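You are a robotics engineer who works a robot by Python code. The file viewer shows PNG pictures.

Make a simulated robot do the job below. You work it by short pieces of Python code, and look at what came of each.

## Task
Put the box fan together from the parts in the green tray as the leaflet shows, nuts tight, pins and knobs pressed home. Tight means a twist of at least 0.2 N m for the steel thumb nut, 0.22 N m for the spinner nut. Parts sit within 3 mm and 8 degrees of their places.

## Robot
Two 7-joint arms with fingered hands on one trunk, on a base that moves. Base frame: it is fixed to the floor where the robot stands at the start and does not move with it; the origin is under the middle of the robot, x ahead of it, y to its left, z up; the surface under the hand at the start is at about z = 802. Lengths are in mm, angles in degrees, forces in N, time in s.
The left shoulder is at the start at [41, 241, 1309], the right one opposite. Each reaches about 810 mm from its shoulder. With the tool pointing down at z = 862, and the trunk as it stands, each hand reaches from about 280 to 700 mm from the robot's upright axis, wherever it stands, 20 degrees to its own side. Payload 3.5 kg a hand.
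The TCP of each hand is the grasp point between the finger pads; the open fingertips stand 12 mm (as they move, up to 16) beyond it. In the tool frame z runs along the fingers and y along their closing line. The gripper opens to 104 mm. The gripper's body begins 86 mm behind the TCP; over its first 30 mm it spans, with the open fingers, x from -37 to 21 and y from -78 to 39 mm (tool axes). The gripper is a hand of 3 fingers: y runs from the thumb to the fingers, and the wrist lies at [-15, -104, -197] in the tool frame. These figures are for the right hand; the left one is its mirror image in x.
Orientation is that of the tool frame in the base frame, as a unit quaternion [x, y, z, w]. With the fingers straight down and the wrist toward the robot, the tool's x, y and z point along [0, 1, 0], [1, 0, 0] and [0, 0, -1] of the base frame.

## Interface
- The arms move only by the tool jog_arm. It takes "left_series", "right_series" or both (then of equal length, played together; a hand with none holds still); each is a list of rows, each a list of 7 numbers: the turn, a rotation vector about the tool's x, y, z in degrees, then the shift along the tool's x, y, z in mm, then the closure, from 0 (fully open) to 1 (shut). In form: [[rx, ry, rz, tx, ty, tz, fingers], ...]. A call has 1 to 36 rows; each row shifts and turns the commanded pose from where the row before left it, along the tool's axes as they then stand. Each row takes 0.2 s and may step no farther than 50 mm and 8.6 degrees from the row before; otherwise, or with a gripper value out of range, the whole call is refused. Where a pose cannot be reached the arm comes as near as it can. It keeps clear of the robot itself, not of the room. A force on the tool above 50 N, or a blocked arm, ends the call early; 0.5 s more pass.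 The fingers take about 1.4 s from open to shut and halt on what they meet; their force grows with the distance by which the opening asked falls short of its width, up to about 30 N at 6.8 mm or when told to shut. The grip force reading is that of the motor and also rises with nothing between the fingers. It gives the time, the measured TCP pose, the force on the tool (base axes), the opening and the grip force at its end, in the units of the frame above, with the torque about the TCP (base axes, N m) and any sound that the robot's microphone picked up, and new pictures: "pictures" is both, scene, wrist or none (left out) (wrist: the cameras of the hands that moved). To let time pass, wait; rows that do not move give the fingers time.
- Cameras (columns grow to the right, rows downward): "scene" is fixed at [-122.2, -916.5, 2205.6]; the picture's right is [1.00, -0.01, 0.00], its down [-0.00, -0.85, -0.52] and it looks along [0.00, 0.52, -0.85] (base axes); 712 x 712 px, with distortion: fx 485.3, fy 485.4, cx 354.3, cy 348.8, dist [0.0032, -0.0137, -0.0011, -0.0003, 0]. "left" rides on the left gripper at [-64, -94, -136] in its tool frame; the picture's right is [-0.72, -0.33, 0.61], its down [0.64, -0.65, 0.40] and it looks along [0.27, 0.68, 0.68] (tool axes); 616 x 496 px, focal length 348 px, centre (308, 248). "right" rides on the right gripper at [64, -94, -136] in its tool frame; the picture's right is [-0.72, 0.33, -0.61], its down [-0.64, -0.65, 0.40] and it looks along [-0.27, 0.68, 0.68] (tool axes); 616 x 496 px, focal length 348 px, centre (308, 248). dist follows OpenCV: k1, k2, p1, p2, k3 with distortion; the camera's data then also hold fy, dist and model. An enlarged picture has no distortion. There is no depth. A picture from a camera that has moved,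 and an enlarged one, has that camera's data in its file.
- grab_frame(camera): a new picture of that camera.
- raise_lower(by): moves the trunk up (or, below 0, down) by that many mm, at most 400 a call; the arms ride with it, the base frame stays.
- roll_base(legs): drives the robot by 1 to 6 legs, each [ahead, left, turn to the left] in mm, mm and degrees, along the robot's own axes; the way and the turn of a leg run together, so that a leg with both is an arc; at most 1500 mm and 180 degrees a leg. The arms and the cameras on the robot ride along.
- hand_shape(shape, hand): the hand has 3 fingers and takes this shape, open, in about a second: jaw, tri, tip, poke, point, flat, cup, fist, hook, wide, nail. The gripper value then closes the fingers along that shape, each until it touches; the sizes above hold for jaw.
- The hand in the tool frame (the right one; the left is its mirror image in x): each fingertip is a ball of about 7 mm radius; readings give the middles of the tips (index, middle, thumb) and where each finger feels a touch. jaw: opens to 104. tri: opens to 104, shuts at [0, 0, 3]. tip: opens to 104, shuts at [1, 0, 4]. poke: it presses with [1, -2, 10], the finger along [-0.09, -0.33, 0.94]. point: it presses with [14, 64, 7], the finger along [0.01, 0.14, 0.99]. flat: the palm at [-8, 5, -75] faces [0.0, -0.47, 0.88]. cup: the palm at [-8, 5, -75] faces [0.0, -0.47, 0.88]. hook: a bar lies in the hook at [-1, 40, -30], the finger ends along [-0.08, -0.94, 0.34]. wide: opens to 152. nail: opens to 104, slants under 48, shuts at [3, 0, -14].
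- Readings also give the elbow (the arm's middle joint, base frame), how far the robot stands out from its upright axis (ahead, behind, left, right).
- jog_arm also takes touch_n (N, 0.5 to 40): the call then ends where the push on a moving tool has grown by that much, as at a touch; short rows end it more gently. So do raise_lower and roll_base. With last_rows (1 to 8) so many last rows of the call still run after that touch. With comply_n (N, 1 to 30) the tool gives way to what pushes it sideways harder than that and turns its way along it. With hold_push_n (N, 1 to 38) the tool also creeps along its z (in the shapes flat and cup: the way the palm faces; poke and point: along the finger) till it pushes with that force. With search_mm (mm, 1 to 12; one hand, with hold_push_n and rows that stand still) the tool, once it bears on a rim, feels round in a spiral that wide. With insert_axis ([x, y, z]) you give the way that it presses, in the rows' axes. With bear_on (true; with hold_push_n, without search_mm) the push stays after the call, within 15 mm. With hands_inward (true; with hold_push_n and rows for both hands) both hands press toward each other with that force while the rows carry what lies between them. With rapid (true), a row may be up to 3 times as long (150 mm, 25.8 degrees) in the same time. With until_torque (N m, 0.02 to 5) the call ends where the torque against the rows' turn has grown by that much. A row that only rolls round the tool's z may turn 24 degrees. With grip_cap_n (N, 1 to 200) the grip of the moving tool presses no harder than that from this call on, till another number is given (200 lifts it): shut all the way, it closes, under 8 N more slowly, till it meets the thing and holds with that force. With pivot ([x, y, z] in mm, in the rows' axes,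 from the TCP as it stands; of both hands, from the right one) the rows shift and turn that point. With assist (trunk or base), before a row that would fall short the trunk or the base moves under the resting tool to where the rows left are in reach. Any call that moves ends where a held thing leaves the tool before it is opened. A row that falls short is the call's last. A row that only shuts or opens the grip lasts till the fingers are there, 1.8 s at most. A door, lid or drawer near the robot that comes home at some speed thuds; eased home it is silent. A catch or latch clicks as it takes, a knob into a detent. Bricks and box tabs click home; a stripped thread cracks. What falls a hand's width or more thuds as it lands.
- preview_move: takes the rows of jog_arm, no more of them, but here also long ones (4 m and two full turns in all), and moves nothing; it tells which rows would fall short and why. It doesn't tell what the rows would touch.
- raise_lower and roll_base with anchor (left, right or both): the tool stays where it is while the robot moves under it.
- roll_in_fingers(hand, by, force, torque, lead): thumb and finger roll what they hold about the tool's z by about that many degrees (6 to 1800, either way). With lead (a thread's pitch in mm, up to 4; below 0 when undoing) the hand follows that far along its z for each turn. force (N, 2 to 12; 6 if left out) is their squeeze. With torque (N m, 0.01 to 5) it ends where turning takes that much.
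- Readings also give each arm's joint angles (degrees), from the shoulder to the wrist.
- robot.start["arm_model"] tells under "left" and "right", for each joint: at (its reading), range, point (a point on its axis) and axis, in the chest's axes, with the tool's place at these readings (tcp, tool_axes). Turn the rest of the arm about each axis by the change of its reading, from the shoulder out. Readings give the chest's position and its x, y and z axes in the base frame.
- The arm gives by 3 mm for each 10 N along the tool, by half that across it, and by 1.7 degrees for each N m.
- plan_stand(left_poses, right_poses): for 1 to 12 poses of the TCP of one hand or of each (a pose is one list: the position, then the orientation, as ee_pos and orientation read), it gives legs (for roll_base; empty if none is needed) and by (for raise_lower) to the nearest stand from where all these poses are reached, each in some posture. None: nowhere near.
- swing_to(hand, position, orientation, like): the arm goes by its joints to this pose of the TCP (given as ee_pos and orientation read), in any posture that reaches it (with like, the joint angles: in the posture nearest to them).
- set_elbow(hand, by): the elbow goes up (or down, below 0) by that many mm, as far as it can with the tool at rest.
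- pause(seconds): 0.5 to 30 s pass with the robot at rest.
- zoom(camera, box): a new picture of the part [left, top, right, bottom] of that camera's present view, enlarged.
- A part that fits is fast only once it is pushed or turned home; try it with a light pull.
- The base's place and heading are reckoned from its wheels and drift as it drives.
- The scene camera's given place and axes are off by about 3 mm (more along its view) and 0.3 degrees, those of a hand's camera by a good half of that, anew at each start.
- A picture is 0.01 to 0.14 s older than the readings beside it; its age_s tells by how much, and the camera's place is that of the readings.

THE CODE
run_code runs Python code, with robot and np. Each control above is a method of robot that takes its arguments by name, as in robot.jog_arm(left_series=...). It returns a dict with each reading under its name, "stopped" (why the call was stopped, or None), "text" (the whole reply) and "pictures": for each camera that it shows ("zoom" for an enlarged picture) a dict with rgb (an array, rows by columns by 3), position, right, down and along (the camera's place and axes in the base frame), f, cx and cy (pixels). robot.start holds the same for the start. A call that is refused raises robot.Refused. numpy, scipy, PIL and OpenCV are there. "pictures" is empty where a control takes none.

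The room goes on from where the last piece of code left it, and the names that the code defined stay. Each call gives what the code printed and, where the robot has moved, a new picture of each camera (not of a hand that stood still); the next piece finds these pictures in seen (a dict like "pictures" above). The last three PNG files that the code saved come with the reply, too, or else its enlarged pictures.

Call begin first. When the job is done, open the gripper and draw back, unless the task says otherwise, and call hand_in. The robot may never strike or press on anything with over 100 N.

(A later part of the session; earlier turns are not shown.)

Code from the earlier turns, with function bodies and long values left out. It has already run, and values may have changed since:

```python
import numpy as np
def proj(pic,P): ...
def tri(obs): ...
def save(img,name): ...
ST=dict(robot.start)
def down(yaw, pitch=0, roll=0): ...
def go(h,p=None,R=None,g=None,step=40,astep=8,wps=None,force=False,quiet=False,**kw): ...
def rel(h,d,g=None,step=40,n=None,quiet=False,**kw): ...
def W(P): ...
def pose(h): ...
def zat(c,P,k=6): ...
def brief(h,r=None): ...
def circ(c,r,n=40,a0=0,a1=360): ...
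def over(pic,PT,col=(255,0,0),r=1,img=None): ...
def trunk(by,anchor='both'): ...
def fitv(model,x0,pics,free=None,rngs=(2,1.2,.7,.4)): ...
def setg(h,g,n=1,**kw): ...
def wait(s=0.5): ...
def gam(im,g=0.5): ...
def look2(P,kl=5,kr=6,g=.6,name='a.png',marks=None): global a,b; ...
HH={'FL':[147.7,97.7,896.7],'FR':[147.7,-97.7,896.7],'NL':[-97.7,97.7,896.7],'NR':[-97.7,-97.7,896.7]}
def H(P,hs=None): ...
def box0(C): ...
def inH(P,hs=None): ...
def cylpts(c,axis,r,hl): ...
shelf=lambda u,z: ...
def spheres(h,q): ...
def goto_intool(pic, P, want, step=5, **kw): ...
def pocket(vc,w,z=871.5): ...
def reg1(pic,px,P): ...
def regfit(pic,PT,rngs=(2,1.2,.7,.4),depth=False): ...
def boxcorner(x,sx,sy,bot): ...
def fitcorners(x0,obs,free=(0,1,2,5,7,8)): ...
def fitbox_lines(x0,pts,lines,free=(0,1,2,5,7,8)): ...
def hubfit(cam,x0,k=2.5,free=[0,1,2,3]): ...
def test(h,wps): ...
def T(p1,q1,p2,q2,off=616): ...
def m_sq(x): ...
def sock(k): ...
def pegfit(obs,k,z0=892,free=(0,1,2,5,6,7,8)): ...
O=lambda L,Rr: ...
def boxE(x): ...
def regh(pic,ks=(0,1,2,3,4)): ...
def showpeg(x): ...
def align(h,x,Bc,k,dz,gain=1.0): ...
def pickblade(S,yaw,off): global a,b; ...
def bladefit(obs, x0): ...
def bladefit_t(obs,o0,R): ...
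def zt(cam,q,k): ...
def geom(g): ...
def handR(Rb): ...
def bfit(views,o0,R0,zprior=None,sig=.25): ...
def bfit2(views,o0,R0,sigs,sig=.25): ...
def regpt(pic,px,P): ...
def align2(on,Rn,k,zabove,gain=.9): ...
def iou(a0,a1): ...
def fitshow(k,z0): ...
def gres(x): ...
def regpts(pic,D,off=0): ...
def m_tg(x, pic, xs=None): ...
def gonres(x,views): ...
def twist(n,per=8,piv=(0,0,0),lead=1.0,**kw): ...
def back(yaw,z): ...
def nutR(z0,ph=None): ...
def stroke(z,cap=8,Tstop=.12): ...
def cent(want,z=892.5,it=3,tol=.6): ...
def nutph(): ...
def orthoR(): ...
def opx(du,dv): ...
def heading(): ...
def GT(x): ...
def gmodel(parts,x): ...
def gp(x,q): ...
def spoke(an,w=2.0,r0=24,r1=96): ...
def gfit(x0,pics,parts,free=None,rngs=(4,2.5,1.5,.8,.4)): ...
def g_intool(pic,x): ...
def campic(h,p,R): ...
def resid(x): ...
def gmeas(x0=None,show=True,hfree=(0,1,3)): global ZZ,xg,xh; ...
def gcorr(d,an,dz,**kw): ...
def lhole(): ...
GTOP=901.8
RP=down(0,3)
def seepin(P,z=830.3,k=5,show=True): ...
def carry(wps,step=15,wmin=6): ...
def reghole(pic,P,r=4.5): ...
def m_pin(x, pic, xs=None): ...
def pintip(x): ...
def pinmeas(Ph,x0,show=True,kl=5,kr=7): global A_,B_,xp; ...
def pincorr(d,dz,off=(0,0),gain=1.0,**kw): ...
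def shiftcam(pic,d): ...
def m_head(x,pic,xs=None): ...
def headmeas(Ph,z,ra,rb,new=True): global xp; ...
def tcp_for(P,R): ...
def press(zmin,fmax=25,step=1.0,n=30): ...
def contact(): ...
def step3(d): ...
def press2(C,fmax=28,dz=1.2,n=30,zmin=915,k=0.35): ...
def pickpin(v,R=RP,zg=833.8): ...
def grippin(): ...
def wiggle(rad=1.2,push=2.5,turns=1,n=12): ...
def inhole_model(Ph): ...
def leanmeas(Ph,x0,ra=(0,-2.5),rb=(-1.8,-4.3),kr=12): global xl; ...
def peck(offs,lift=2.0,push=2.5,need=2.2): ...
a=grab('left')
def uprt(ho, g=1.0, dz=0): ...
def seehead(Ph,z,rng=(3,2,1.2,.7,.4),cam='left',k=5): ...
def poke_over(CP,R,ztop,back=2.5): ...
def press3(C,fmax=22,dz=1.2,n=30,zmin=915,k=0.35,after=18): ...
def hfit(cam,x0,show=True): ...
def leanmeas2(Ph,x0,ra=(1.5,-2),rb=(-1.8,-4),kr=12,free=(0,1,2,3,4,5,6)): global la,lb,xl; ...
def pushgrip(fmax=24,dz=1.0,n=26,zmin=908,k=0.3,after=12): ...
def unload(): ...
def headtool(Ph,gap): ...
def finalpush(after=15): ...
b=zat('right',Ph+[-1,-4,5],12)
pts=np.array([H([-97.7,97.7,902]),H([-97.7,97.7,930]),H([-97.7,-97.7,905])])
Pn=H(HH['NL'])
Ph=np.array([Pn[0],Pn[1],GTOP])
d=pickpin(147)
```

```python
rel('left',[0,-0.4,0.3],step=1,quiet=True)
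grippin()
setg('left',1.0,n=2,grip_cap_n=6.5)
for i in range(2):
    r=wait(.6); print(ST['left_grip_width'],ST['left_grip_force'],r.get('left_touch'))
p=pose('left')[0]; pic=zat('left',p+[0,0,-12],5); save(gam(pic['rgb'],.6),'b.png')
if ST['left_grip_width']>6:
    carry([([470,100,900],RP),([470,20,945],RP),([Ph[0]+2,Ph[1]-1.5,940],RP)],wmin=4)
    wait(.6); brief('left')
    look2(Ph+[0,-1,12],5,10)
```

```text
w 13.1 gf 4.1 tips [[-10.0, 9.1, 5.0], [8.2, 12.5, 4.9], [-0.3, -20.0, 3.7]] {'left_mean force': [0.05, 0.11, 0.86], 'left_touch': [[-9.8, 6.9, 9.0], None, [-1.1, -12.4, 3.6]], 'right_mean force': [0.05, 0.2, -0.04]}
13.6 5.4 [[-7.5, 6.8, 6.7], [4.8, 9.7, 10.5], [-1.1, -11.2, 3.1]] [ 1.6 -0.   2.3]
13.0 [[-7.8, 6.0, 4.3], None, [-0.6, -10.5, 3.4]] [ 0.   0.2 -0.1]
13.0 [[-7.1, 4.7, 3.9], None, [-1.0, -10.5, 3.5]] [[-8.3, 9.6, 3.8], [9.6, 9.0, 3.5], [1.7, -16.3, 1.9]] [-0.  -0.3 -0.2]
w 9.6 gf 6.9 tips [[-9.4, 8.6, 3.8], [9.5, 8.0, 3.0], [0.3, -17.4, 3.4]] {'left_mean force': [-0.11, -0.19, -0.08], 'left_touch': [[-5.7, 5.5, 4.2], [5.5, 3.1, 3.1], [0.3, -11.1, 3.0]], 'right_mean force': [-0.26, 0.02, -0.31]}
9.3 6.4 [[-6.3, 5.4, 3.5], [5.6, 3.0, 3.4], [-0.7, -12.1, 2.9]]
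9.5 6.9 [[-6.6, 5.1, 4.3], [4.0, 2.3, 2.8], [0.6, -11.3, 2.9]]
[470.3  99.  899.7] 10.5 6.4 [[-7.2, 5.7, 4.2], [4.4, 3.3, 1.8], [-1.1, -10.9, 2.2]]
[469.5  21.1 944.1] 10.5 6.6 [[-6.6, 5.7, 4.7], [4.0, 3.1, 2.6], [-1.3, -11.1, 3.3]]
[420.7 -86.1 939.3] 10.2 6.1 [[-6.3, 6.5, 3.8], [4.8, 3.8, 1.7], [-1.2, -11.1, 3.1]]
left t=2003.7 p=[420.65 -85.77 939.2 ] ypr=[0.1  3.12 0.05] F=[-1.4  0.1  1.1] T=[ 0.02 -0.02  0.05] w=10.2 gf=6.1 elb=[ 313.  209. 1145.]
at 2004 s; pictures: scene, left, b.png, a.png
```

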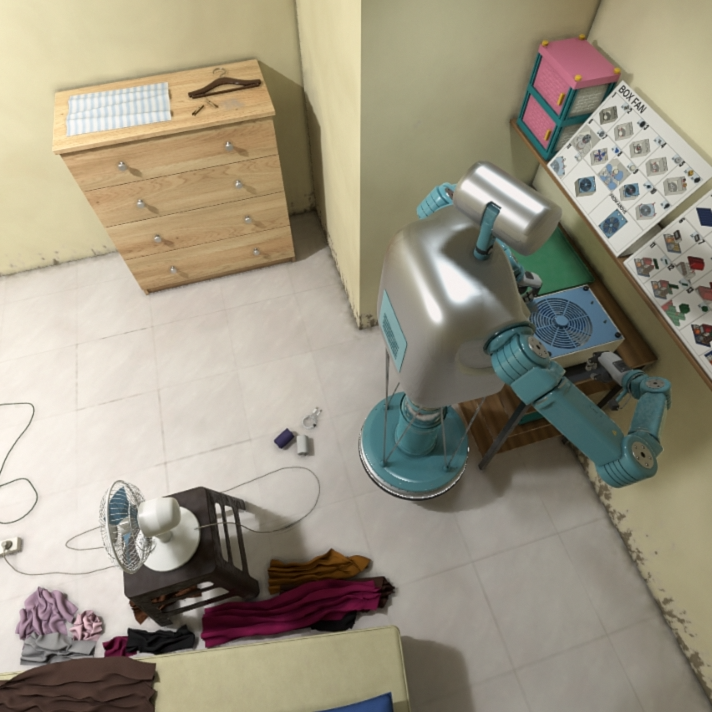

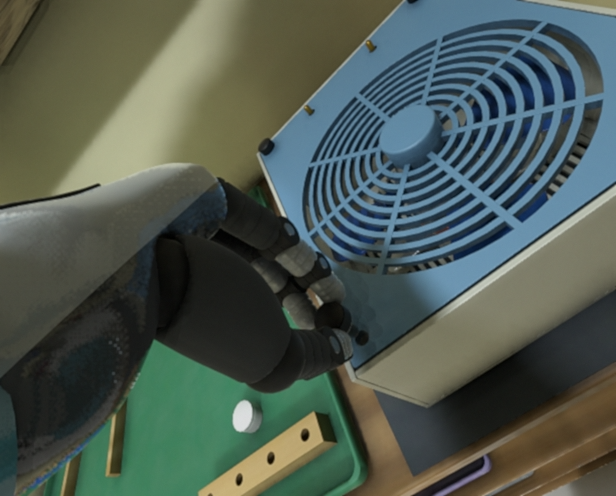

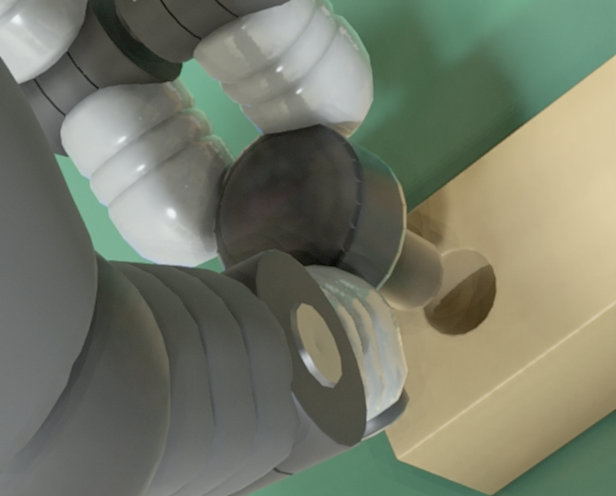

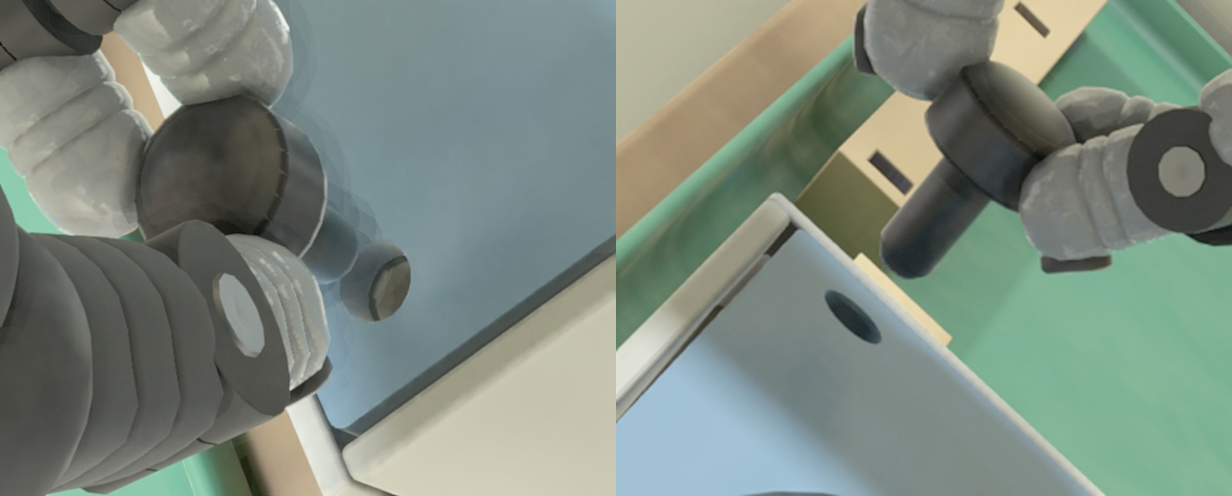

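```python
A_=reghole(a,Ph); B_=reghole(b,Ph)
P1,e1=tri([(A_,213,180),(B_,1015-616,110)]); print(P1,e1)
xp,e=fitv(m_pin,[P1[0],P1[1],P1[2]-.7,0,0,15.74,3.9],[A_,B_],[0,1,2,3,4],(2,1.5,1,.6,.4,.3)); d=pintip(xp)-Ph; print(xp.round(2),e,d.round(2))
save(np.hstack([over(z,circ(Ph,4.5),col=(0,255,0),r=.7,img=over(z,m_pin(xp,z),img=gam(z['rgb'],.6),r=.8)) for z in (A_,B_)]),'a.png')
ah=zat('left',Ph+[0,-2.5,-2],20); save(gam(ah['rgb'],.45),'b.png')
```

```text
reg [-0.82 -1.74  0.  ] 8.9 0.06
reg [-0.96 -4.44  0.  ] 12.0 0.01
[417.07 -84.76 936.93] [0.23, 0.23]
[417.83 -84.11 936.58   3.38  -1.48  15.74   3.9 ] 0.06355227519381494 [-0.13 -0.9  11.64]
at 2004 s; pictures: a.png, b.png
```

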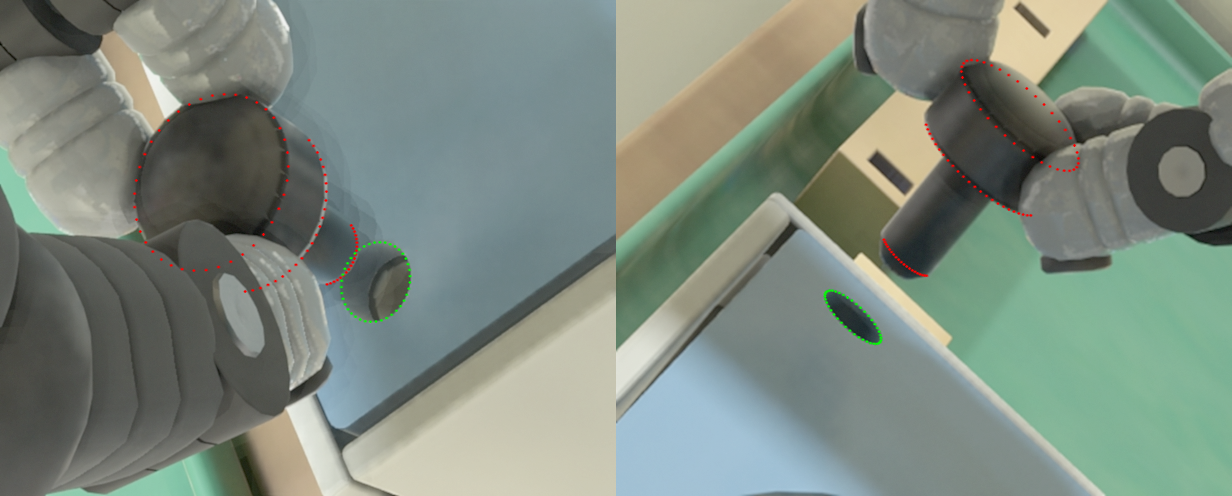

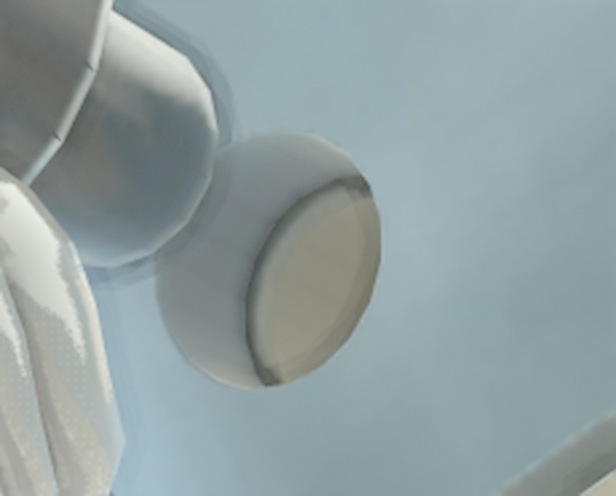

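```python
x0=pincorr(d,-6.5,off=(-0.3,-0.2),gain=.9); wait(.6)
d=pinmeas(Ph,x0,kr=10); print(ST['left_grip_width'],ST['left_fingertips'])
```

```text
left t=2005.1 p=[419.42 -82.82 933.2 ] ypr=[-0.34  1.6  -2.67] F=[-0.1 -0.6  0. ] T=[-0.02  0.04 -0.01] w=10.3 gf=6.6 elb=[ 309.  225. 1148.]
  left_touch: [[-7.2, 5.9, 3.5], [5.0, 3.2, 2.5], [-0.3, -11.0, 2.7]]
reg [-1.07 -2.41  0.  ] 6.8 0.04
reg [-0.95 -4.34  0.  ] 12.0 0.01
[418.25 -82.19 930.63   0.77   0.07  15.74   3.9 ] 0.059 tip-hole [-0.34 -0.03  5.65]
10.3 [[-10.6, 9.4, 3.6], [9.1, 6.7, 3.3], [0.8, -16.0, 3.7]]
at 2006 s; pictures: scene, left, a.png
```

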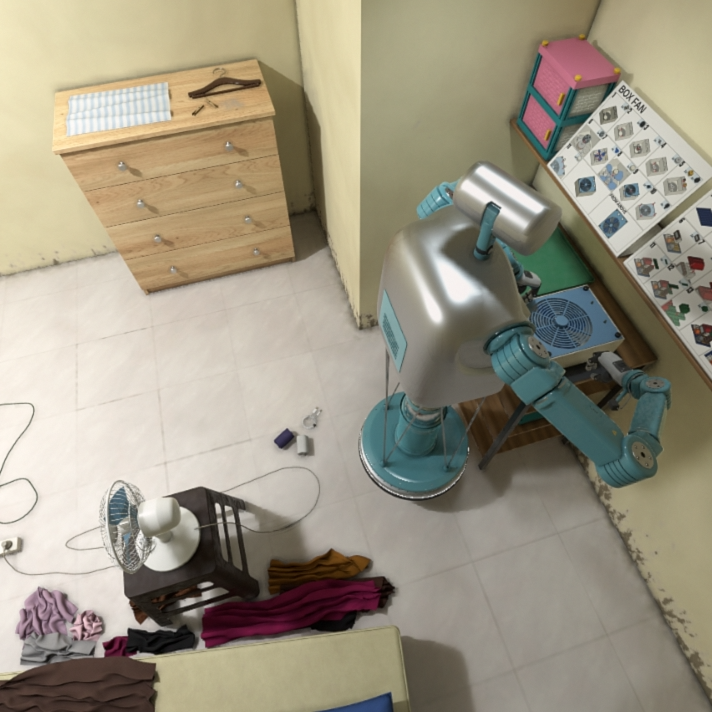

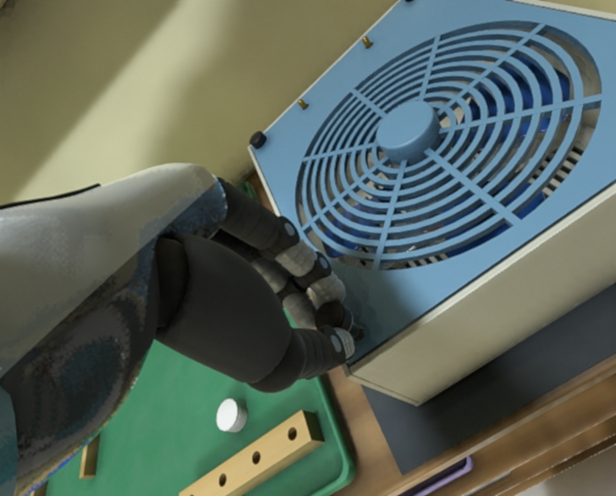

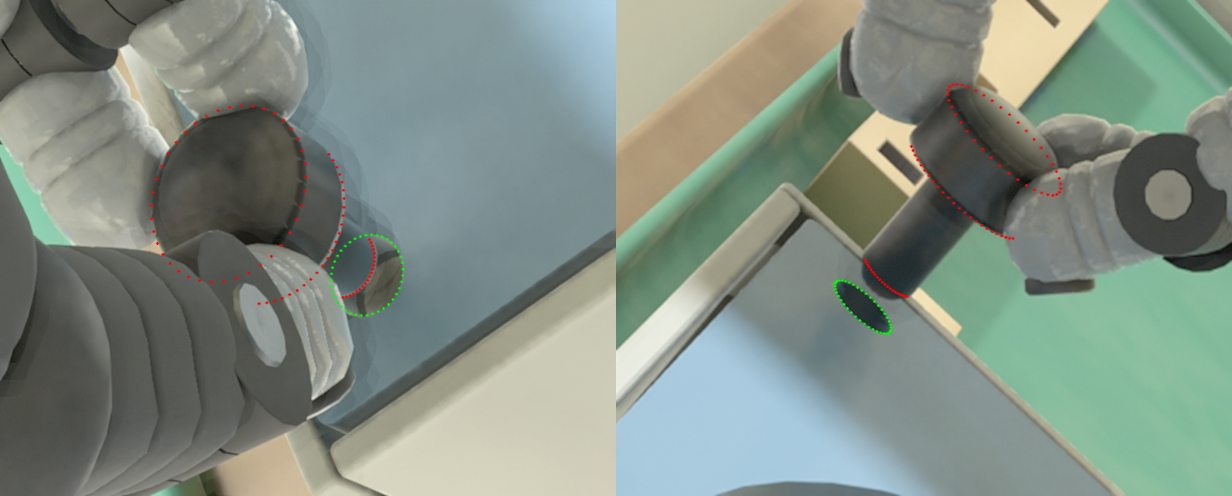

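```python
z0=pose('left')[0][2]
rel('left',[0,-0.15,-2],step=.7,quiet=True)
r=rel('left',[0,0,-16],step=.6,touch_n=4); wait(.6)
dz=z0-pose('left')[0][2]; print('down',dz,W(ST['left_mean force']))
ho=leanmeas(Ph,[15.74+5.65-dz+.5,0,0],ra=(-1,-2.2),rb=(-0.95,-4.35),kr=10)
```

```text
left t=2010.8 p=[420.14 -82.5  924.5 ] ypr=[-0.34  1.69 -2.61] F=[-0.4  0.2  1.4] T=[ 0.01 -0.01  0.03] w=10.2 gf=6.5 elb=[ 304.  222. 1144.]
  STOPPED: stopped in row 18 (left hand): the force on the tool changed by as much as was asked; the commanded pose now lies on the row's line, as far along as the tool got
  left_touch: [[-7.3, 6.3, 3.6], [3.9, 3.6, 2.2], [-0.9, -11.7, 4.0]]
  stopped in row 18 (left hand): the force on the tool changed by as much as was asked; the commanded pose now lies on the row's line, as far along as the tool got
down 8.700000000000045 [ 0.01 -0.03  1.28]
gap,tx,ty,.. [11.84  1.34 -3.28  0.91 -2.51 -0.95 -4.35] 8.6 head offset [-1.11 -0.45 19.26]
at 2011 s; pictures: scene, left, a.png
```

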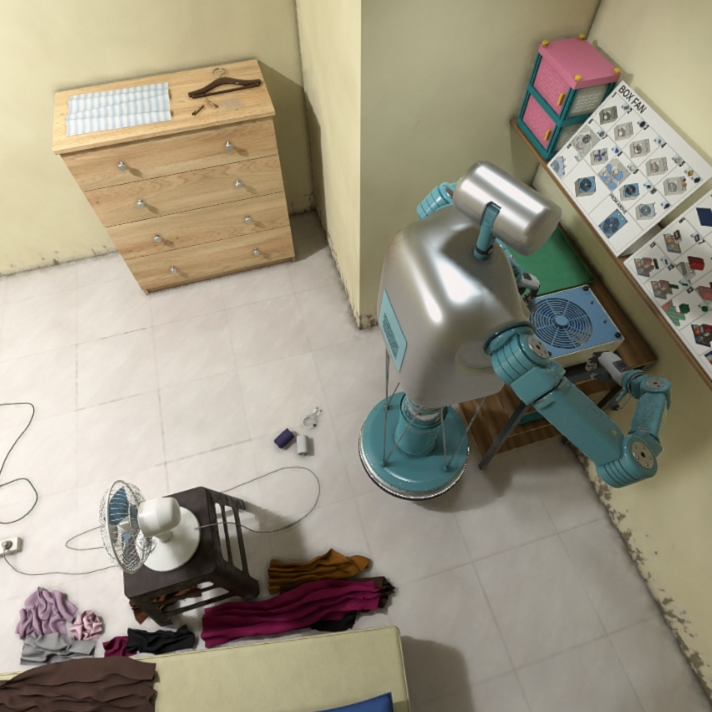

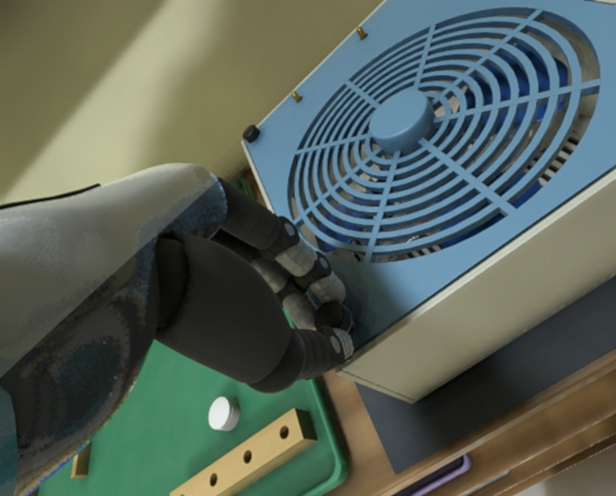

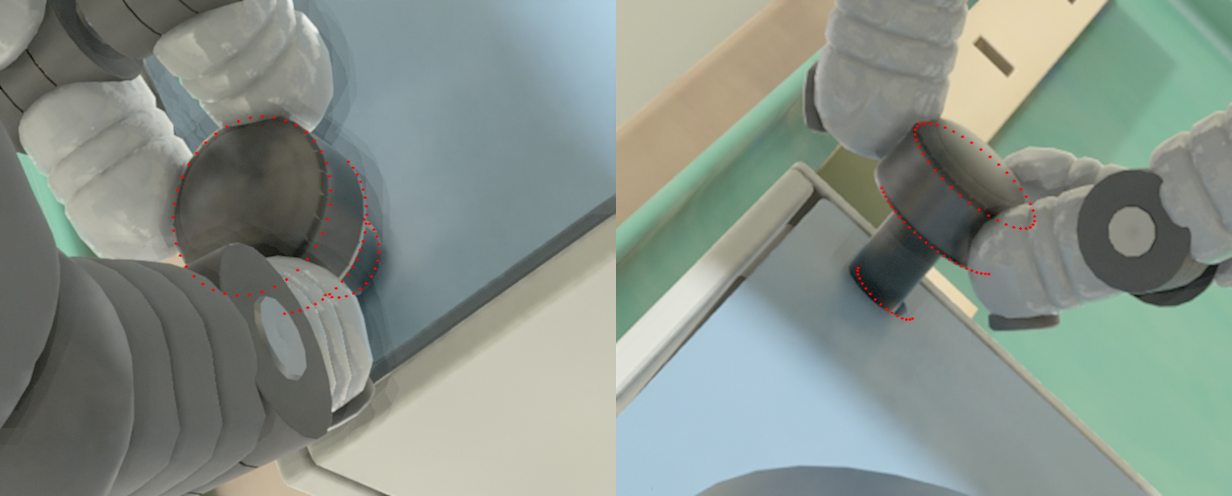

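```python
setg('left',1.0,n=2,grip_cap_n=12)
print('snap',pushgrip(fmax=8.5,dz=.8))
ho,t=leanmeas2(Ph,[max(12-(924.5-pose('left')[0][2])+1,1),0,0],ra=(0,-2.3),rb=(-1.6,-4.35),kr=10)
```

```text
w 8.7 gf 8.6 tips [[-9.8, 10.3, 4.7], [9.9, 5.1, 1.6], [1.0, -13.9, 2.0]] {'left_mean force': [-0.13, 0.28, 1.18], 'left_touch': [[-7.5, 6.6, 4.6], [5.7, 2.9, 2.9], [-1.4, -8.8, 2.9]], 'right_mean force': [0.13, -0.11, 0.09]}
p [420.3 -82.7 924.1] F [-0.1  0.4  3.1] w 7.6 gf 12.2 tz [4.2, 2.6, 2.9] 
p [420.3 -82.9 924.2] F [-0.3 -0.5  3.7] w 6.9 gf 12.1 tz [4.3, 3.4, 2.7] 
p [420.5 -82.6 924. ] F [-0.6 -0.4  4.7] w 6.9 gf 12.0 tz [4.7, 3.3, 2.6] 
p [419.8 -82.8 920.1] F [-0.4  0.3  3.1] w 6.9 gf 11.7 tz [4.8, 3.9, 2.4] 
p [421.7 -82.3 920.7] F [-0.1  0.5  3.9] w 6.9 gf 11.7 tz [5.3, 3.8, 3.2] 
p [420.1 -83.5 919.5] F [-0.2  0.4  3.6] w 6.9 gf 11.8 tz [5.0, 4.3, 2.3] 
p [420.2 -82.3 917.9] F [-0.4  0.4  3.6] w 6.8 gf 12.1 tz [5.3, 4.2, 2.7] 
p [420.2 -82.3 917.9] F [-0.3  0.8  3.1] w 6.8 gf 11.7 tz [5.6, 4.1, 2.6] 
p [420.  -81.8 917.5] F [0.5 0.1 6.2] w 6.9 gf 12.6 tz [4.8, 2.9, 2.8] 
p [419.9 -81.8 917.4] F [-0.1 -0.3  5.8] w 6.9 gf 12.2 tz [5.2, 3.7, 2.1] 
p [419.9 -81.8 917.4] F [-0.  -0.3  5.4] w 6.9 gf 11.6 tz [5.7, 4.1, 2.6] 
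p [420.2 -81.7 916.6] F [-0.6  1.   6.7] w 6.9 gf 12.3 tz [4.3, 3.4, 3.8] 
p [420.  -81.6 916.5] F [0.3 0.9 6.4] w 6.8 gf 12.1 tz [4.8, 1.7, 3.1] 
p [419.8 -80.6 916.4] F [-1.1  0.3  8.7] w 6.9 gf 12.4 tz [5.0, 2.0, 2.2] 
snap False
gap,tx,ty,.. [ 5.63  3.66  1.32 -0.48 -2.18 -2.21 -5.79] 9.0 head offset [ 0.3  -0.84 13.05]
head in tool [-2.63 -2.41  0.8 ]
at 2023 s; pictures: scene, left, a.png
```

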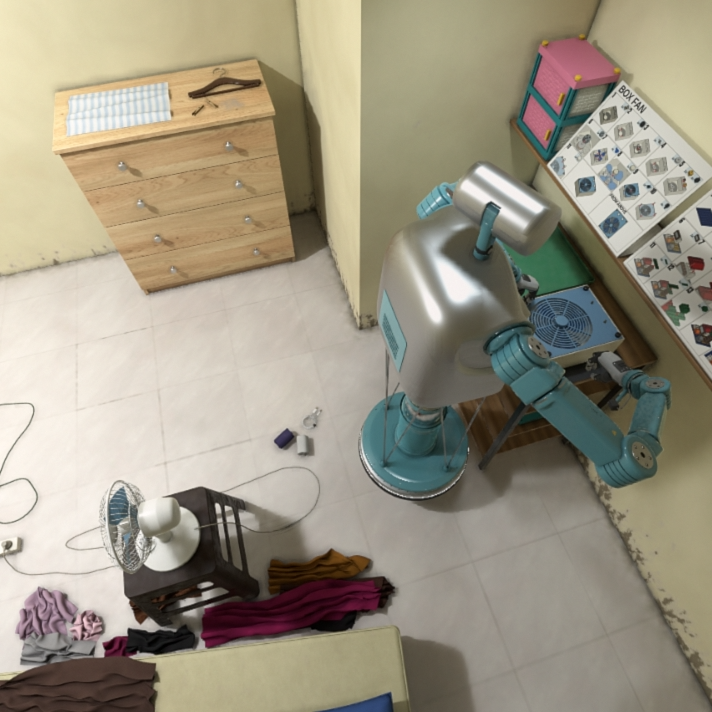

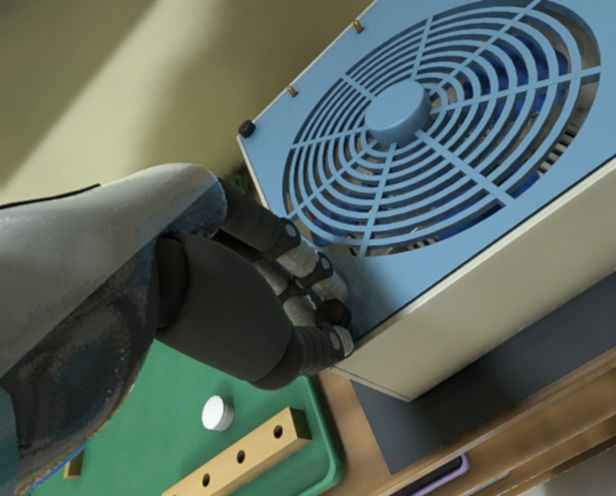

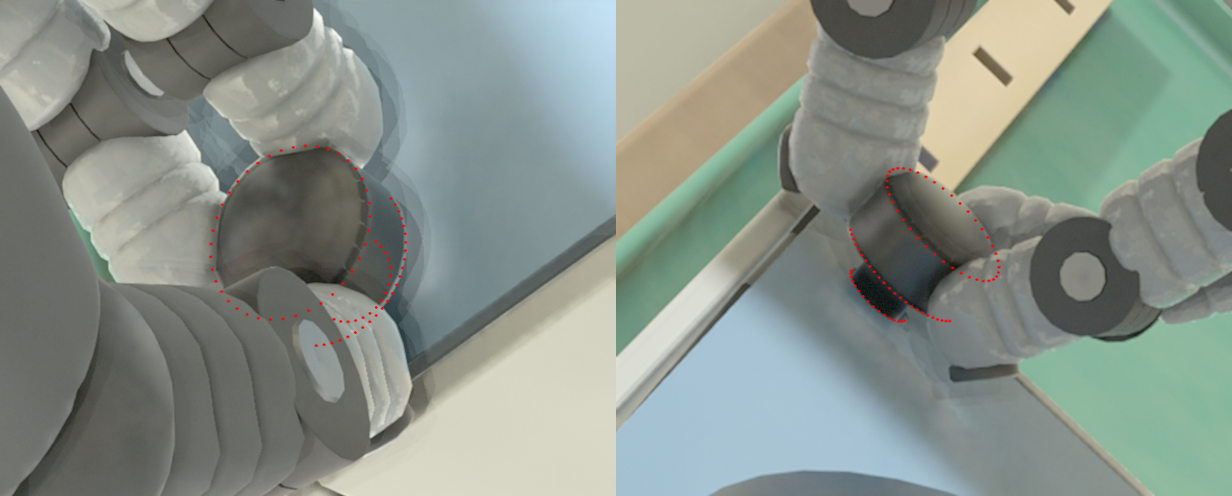

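```python
unload(); setg('left',0.68,grip_cap_n=6)
p=pose('left')[0]; go('left',p+[0,-2,4],RP,step=1.5,astep=1.5,quiet=True); wait(.6)
t=headtool(Ph-[1.5,0,0],5.3)
R=pose('left')[1]; mv=R.apply(t-[-0.3,-1.8,5.0]); print(mv)
rel('left',mv,step=1,touch_n=2,quiet=True); wait(.6)
t=headtool(Ph-[1.5,0,0],5.3)
```

```text
unloaded [-0.1  0.2 -0.4] [419.79 -81.88 916.9 ]
w 33.6 gf 0.0 tips [[-9.2, 23.9, 4.2], [9.4, 23.1, 3.8], [0.6, -25.1, 2.9]] {'left_mean force': [-0.11, 0.22, 0.14], 'right_mean force': [-0.01, 0.23, 0.21]}
head [418.7 -84.9 914.6] 0.04 in tool [-0.81 -1.81  6.91]
[ 0.08 -0.51 -1.91]
head [420.2 -84.8 914.6] 0.05 in tool [-0.45 -2.42  5.35]
at 2029 s; pictures: scene, left, a.png
```

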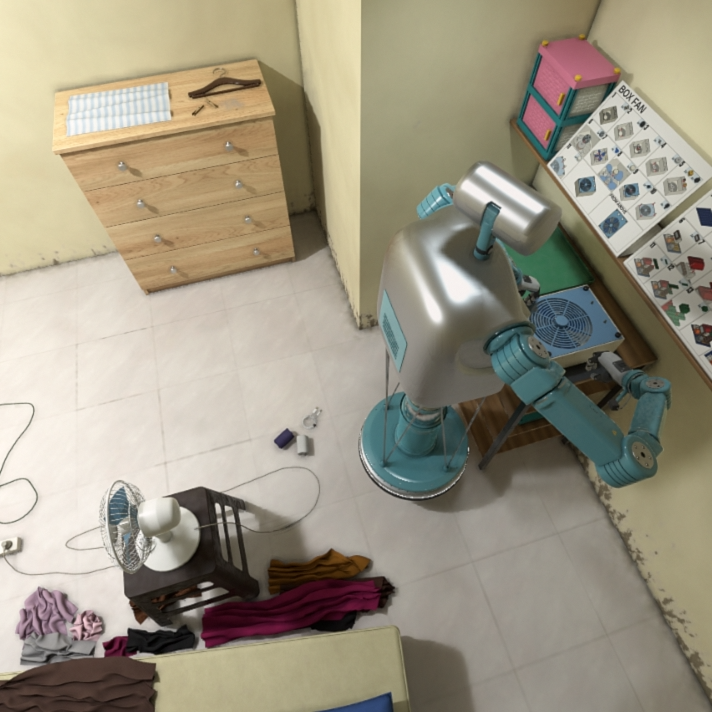

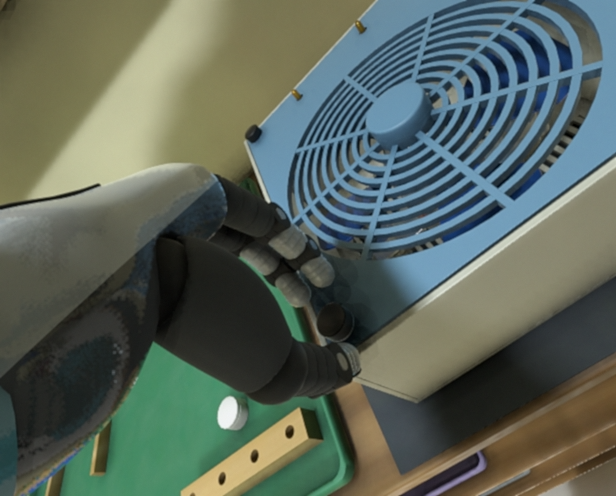

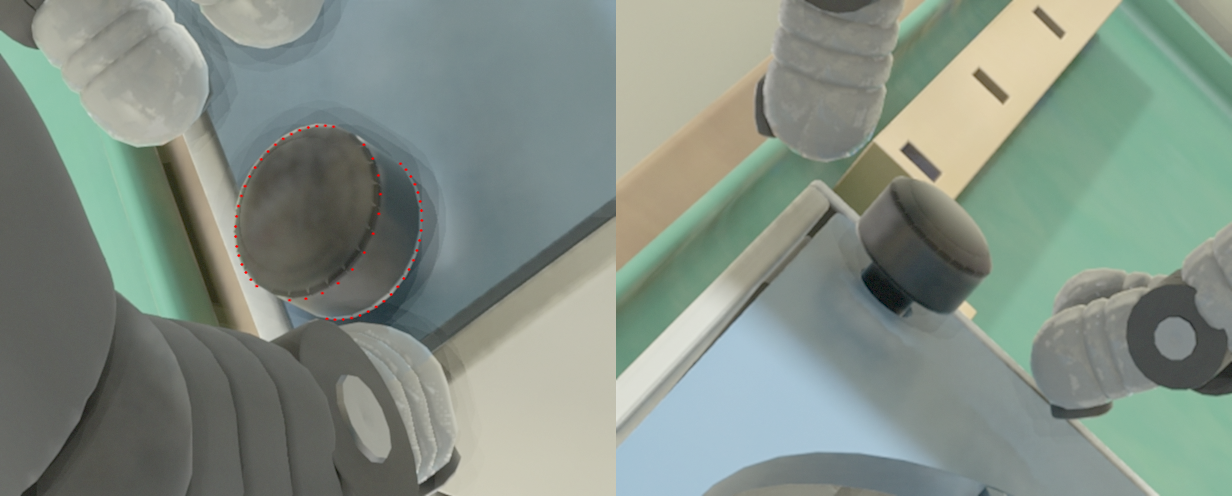

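```python
rel('left',[-0.5,0,-0.3],step=.5,quiet=True)
finalpush()
look2(Ph+[0,-3,6],5,10)
```

```text
w 12.1 gf 0.5 tips [[-9.1, 12.3, 4.9], [9.3, 9.4, 4.2], [0.1, -18.7, 3.0]] {'left_mean force': [0.23, 0.09, -0.02], 'left_touch': [[-4.9, 7.0, 4.6], [5.2, 4.8, 4.8], None], 'right_mean force': [-0.29, 0.02, -0.01]}
[ 0.25  0.02 -0.02]
w 10.3 gf 10.0 tips [[-8.4, 11.0, 3.6], [8.8, 8.1, 3.6], [-0.4, -15.1, 2.2]] {'left_mean force': [0.64, 0.95, 0.58], 'left_touch': [[-5.9, 6.8, 4.4], [5.0, 4.9, 4.7], [-0.7, -9.4, 4.4]], 'right_mean force': [-0.12, -0.01, 0.37]}
[0.25 1.24 1.29] [[-5.8, 7.8, 5.1], [5.0, 4.5, 6.6], [-0.9, -9.4, 3.5]]
p [418.7 -83.1 919.5] F [0.6 0.9 2.4] w 9.6 gf 14.4 tz [5.1, 6.3, 3.8] 
p [420.  -84.5 919.3] F [-0.6  1.1  4.9] w 10.4 gf 14.8 tz [4.2, 6.1, 3.1] 
p [418.9 -82.6 919.4] F [-0.6  1.7  7.2] w 9.9 gf 14.6 tz [5.1, 7.8, 3.2] 
p [419.1 -82.7 919.1] F [-0.5  3.1  9.6] w 9.9 gf 15.5 tz [3.8, 7.1, 4.0] 
p [418.7 -84.9 917.4] F [-0.3  1.5 10. ] w 10.0 gf 15.1 tz [3.9, 3.8, 2.8] 
p [418.6 -85.  917. ] F [-1.8  0.1 11.1] w 10.0 gf 14.7 tz [3.2, 3.1, 3.1] 
p [418.8 -83.3 917.4] F [-0.7  0.6 12.4] w 10.2 gf 15.0 tz [2.9, 3.6, 2.9] 
p [418.7 -82.9 916.9] F [-0.5  0.2 13.4] w 10.9 gf 15.3 tz [3.2, 4.1, 2.2] 
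p [417.8 -83.7 913.3] F [-0.6 -0.6  9.8] w 10.3 gf 15.4 tz [2.8, 6.9, 5.3] 
p [417.8 -84.  913.2] F [-0.7 -0.7  9.1] w 10.3 gf 15.0 tz [2.8, 6.7, 4.7] 
p [417.7 -84.1 913.1] F [-0.7 -0.8 11.1] w 10.3 gf 14.9 tz [2.8, 7.3, 4.9] 
p [417.1 -84.1 912.9] F [-0.3 -0.3 13.6] w 10.3 gf 14.8 tz [2.3, 6.4, 6.2] 
p [417.1 -84.3 912.8] F [-1.6  1.1 16.1] w 10.2 gf 14.7 tz [2.8, 6.0, 5.7] 
p [417.  -84.2 912.8] F [-1.2  1.4 18.3] w 9.3 gf 14.7 tz [5.2, 7.5, 5.7] 
p [416.9 -84.3 912.8] F [-1.3  2.1 22.2] w 9.3 gf 15.2 tz [5.0, 7.6, 7.1] 
p [416.9 -84.2 912.8] F [-1.7  0.7 22.3] w 9.3 gf 14.5 tz [5.5, 6.8, 6.7] 
p [416.8 -84.1 912.8] F [-0.4 -0.4 24.2] w 9.3 gf 15.3 tz [6.1, 7.4, 7.1] 
snap False
at 2045 s; pictures: scene, left, a.png
```

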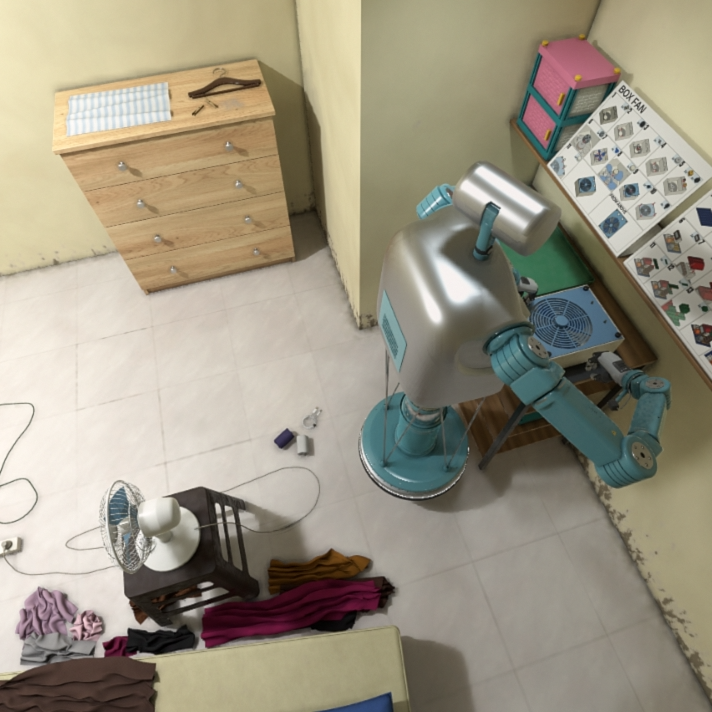

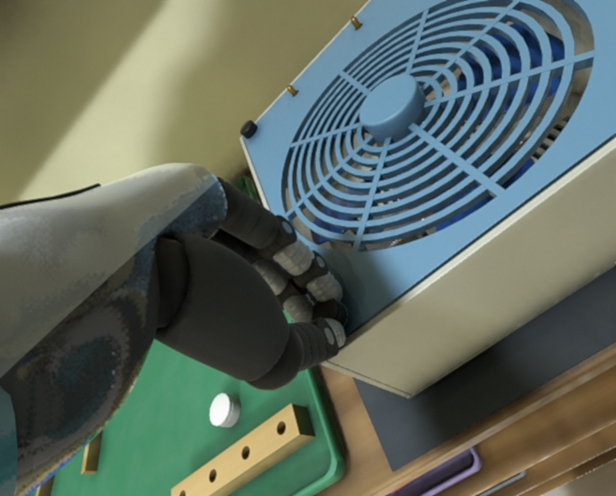

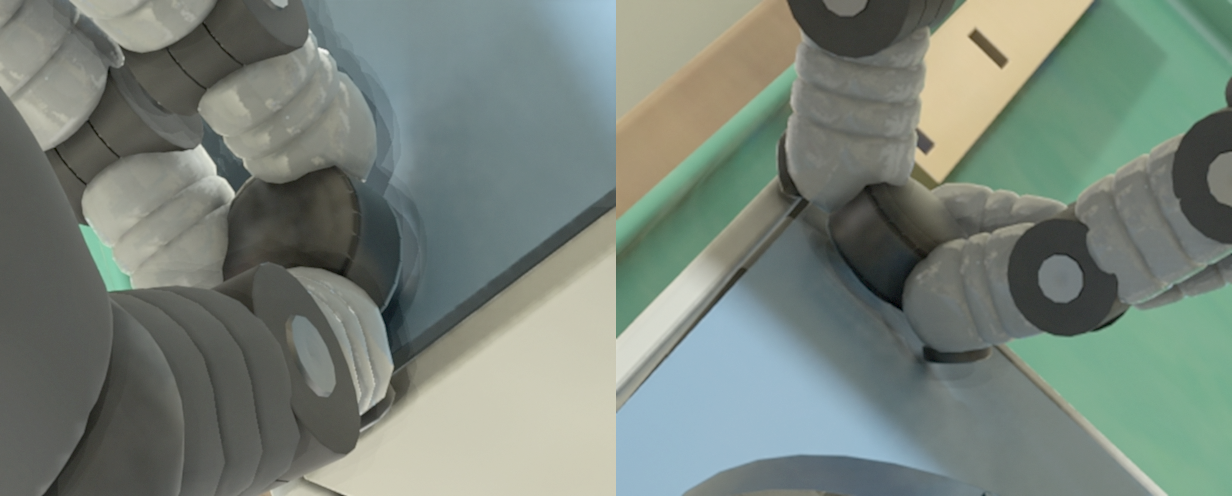

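```python
unload(); setg('left',0.68,grip_cap_n=6); rel('left',[0,0,5],step=1.5,quiet=True); wait(.6)
b1=zat('right',Ph+[-1,-4,5],14); b2=zat('right',H([-97.7,-97.7,GTOP+5])+[-1,-4,0],9)
save(np.hstack([gam(b1['rgb'],.55),gam(b2['rgb'],.55)]),'b.png')
t=headtool(Ph-[1.5,0,0],1.5)
```

```text
unloaded [ 2.  -4.4  1.1] [416.25 -82.63 913.3 ]
w 31.3 gf 0.0 tips [[-9.5, 24.5, 4.2], [8.8, 23.9, 4.4], [-0.3, -25.1, 3.4]] {'left_mean force': [0.29, -0.26, 0.31], 'right_mean force': [0.27, -0.24, -0.06]}
head [418.7 -83.4 910.8] 0.08 in tool [-2.96  1.36  6.43]
at 2052 s; pictures: scene, left, b.png, a.png
```

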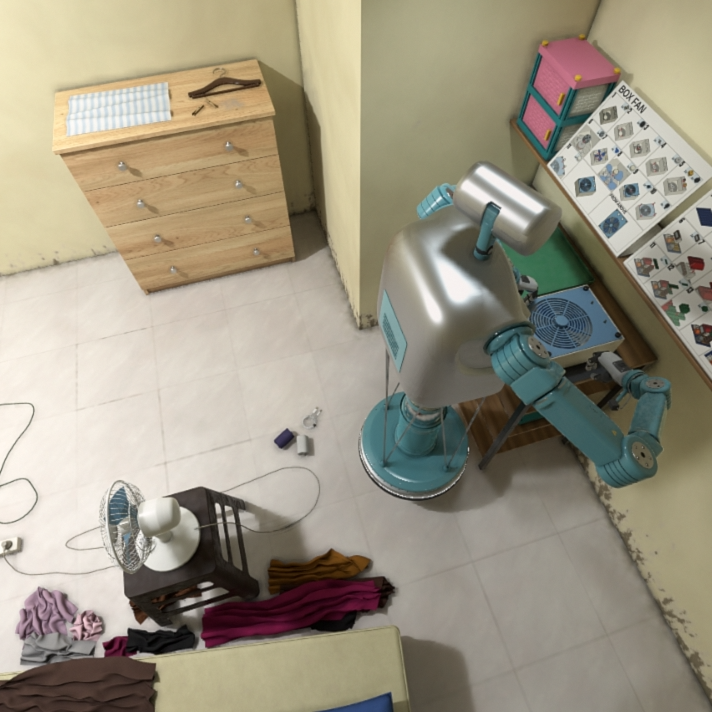

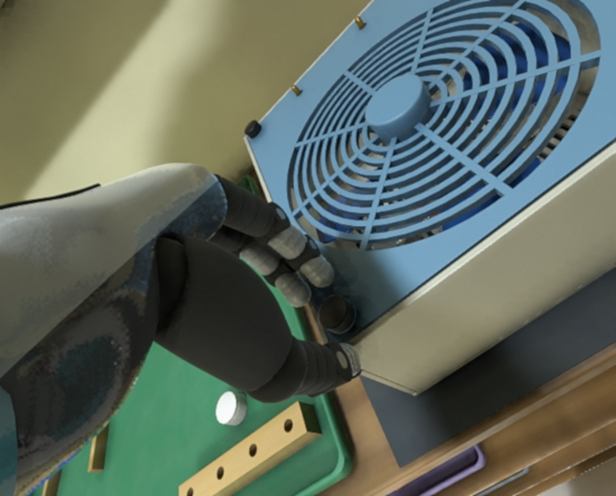

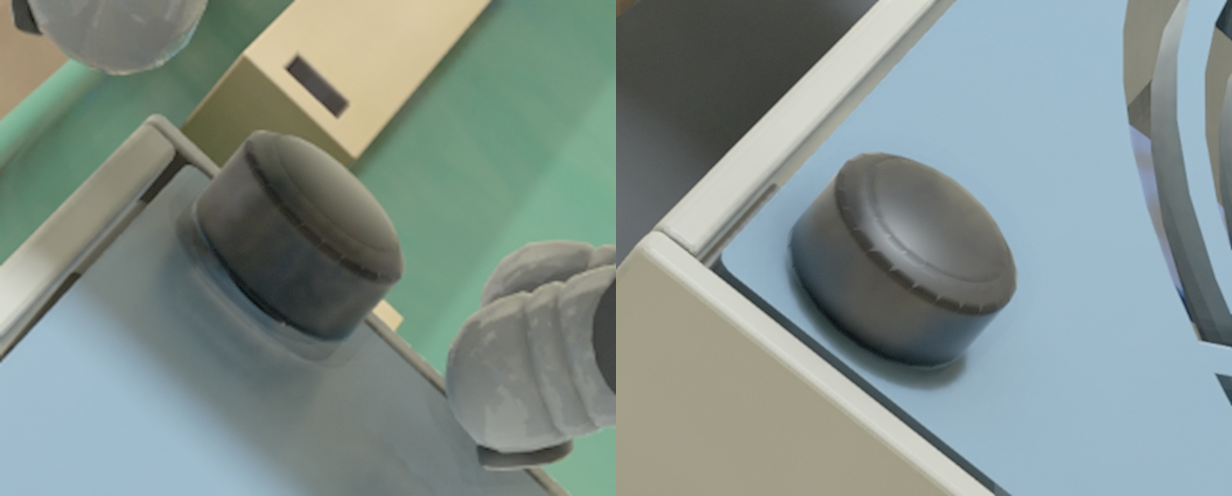

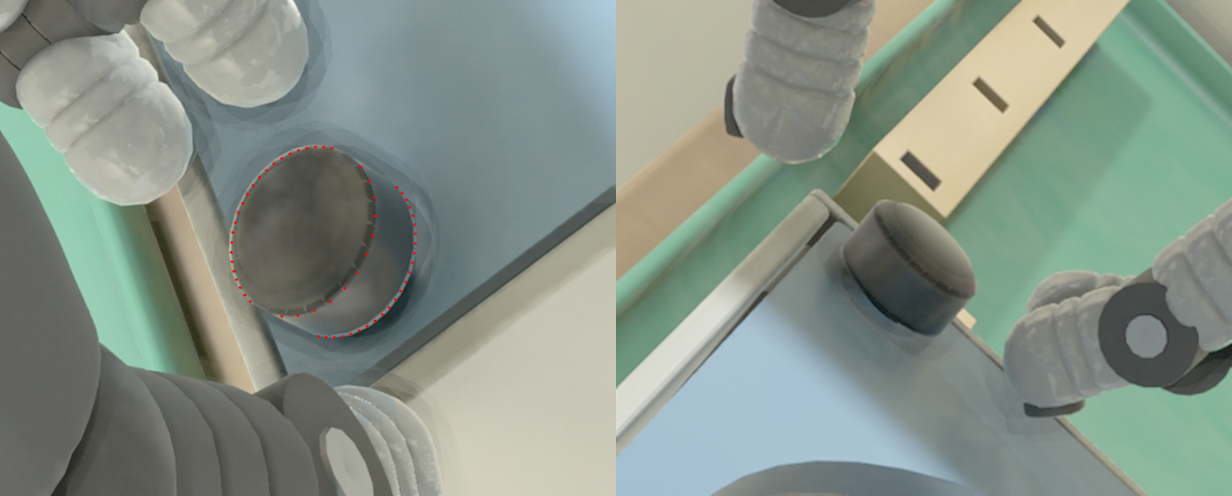

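```python
t=np.array([-3.2,1.0,5.9]); R=pose('left')[1]; mv=R.apply(t-[-0.3,-1.8,6.6]); print(mv)
rel('left',mv,step=1,touch_n=2,quiet=True); wait(.6)
t=headtool(Ph-[1.5,0,0],2.0)
mv=R.apply(t-[-0.3,-1.8,6.6]); print(mv)
rel('left',mv*.7,step=1,touch_n=2,quiet=True)
finalpush(after=16)
look2(Ph+[0,-3,6],5,10)
```

```text
[ 2.75 -2.9   0.86]
head [418.4 -84.3 911.2] 0.06 in tool [-1.21 -2.18  5.88]
[-0.42 -0.9   0.7 ]
w 10.4 gf 4.1 tips [[-9.1, 9.8, 3.6], [8.8, 8.6, 4.4], [0.2, -16.3, 3.9]] {'left_mean force': [0.06, -0.09, 0.36], 'left_touch': [[-5.6, 6.2, 6.2], [5.2, 4.2, 5.6], [-0.8, -9.9, 5.5]], 'right_mean force': [0.02, 0.11, 0.19]}
[ 0.03 -0.1   0.36]
w 10.0 gf 4.9 tips [[-9.1, 9.8, 3.6], [9.1, 7.6, 4.4], [-0.3, -15.1, 2.0]] {'left_mean force': [0.4, 0.28, 1.43], 'left_touch': [[-5.9, 4.6, 6.4], [4.7, 5.3, 6.4], [-0.7, -10.4, 5.6]], 'right_mean force': [-0.02, 0.14, -0.19]}
[0.84 0.08 1.24] [[-5.4, 5.7, 6.4], [5.5, 4.1, 7.1], [-1.2, -10.4, 5.8]]
p [419.2 -84.9 918.7] F [0.5 0.2 2.6] w 10.0 gf 5.3 tz [7.0, 7.3, 6.0] 
p [419.4 -85.  918.3] F [0.1 0.6 4.4] w 10.1 gf 4.6 tz [6.5, 6.1, 5.6] 
p [419.3 -85.  918. ] F [1.2 0.8 6.4] w 10.1 gf 4.9 tz [5.5, 6.0, 5.2] 
p [419.3 -84.7 918. ] F [ 0.9 -1.1  6.1] w 10.2 gf 4.5 tz [5.9, 5.5, 5.0] 
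p [420.1 -84.6 917.5] F [-0.5  0.6  8.4] w 9.1 gf 11.2 tz [5.7, 6.7, 5.1] 
p [419.6 -83.7 916.3] F [-1.3  0.7 10. ] w 8.8 gf 12.4 tz [5.5, 7.7, 5.0] snap
p [419.8 -84.1 916.2] F [-0.8  0.3 10.1] w 8.8 gf 12.5 tz [6.1, 6.6, 5.2] 
p [419.6 -84.  915.8] F [ 0.7  0.4 10.3] w 8.8 gf 12.3 tz [6.9, 7.0, 4.9] 
p [419.2 -84.5 913.7] F [-0.   2.2 11.9] w 8.0 gf 12.5 tz [5.3, 10.1, 4.3] 
p [419.2 -84.4 913.5] F [ 0.   0.9 13.8] w 8.1 gf 12.6 tz [4.6, 9.6, 4.2] 
p [419.1 -84.4 913.4] F [-0.3  0.9 15.8] w 8.1 gf 13.1 tz [4.3, 10.0, 5.5] 
p [419.  -84.3 913.5] F [-0.8  1.1 18.5] w 7.4 gf 15.1 tz [4.8, 10.1, 4.7] 
snap True
at 2066 s; pictures: scene, left, a.png
```

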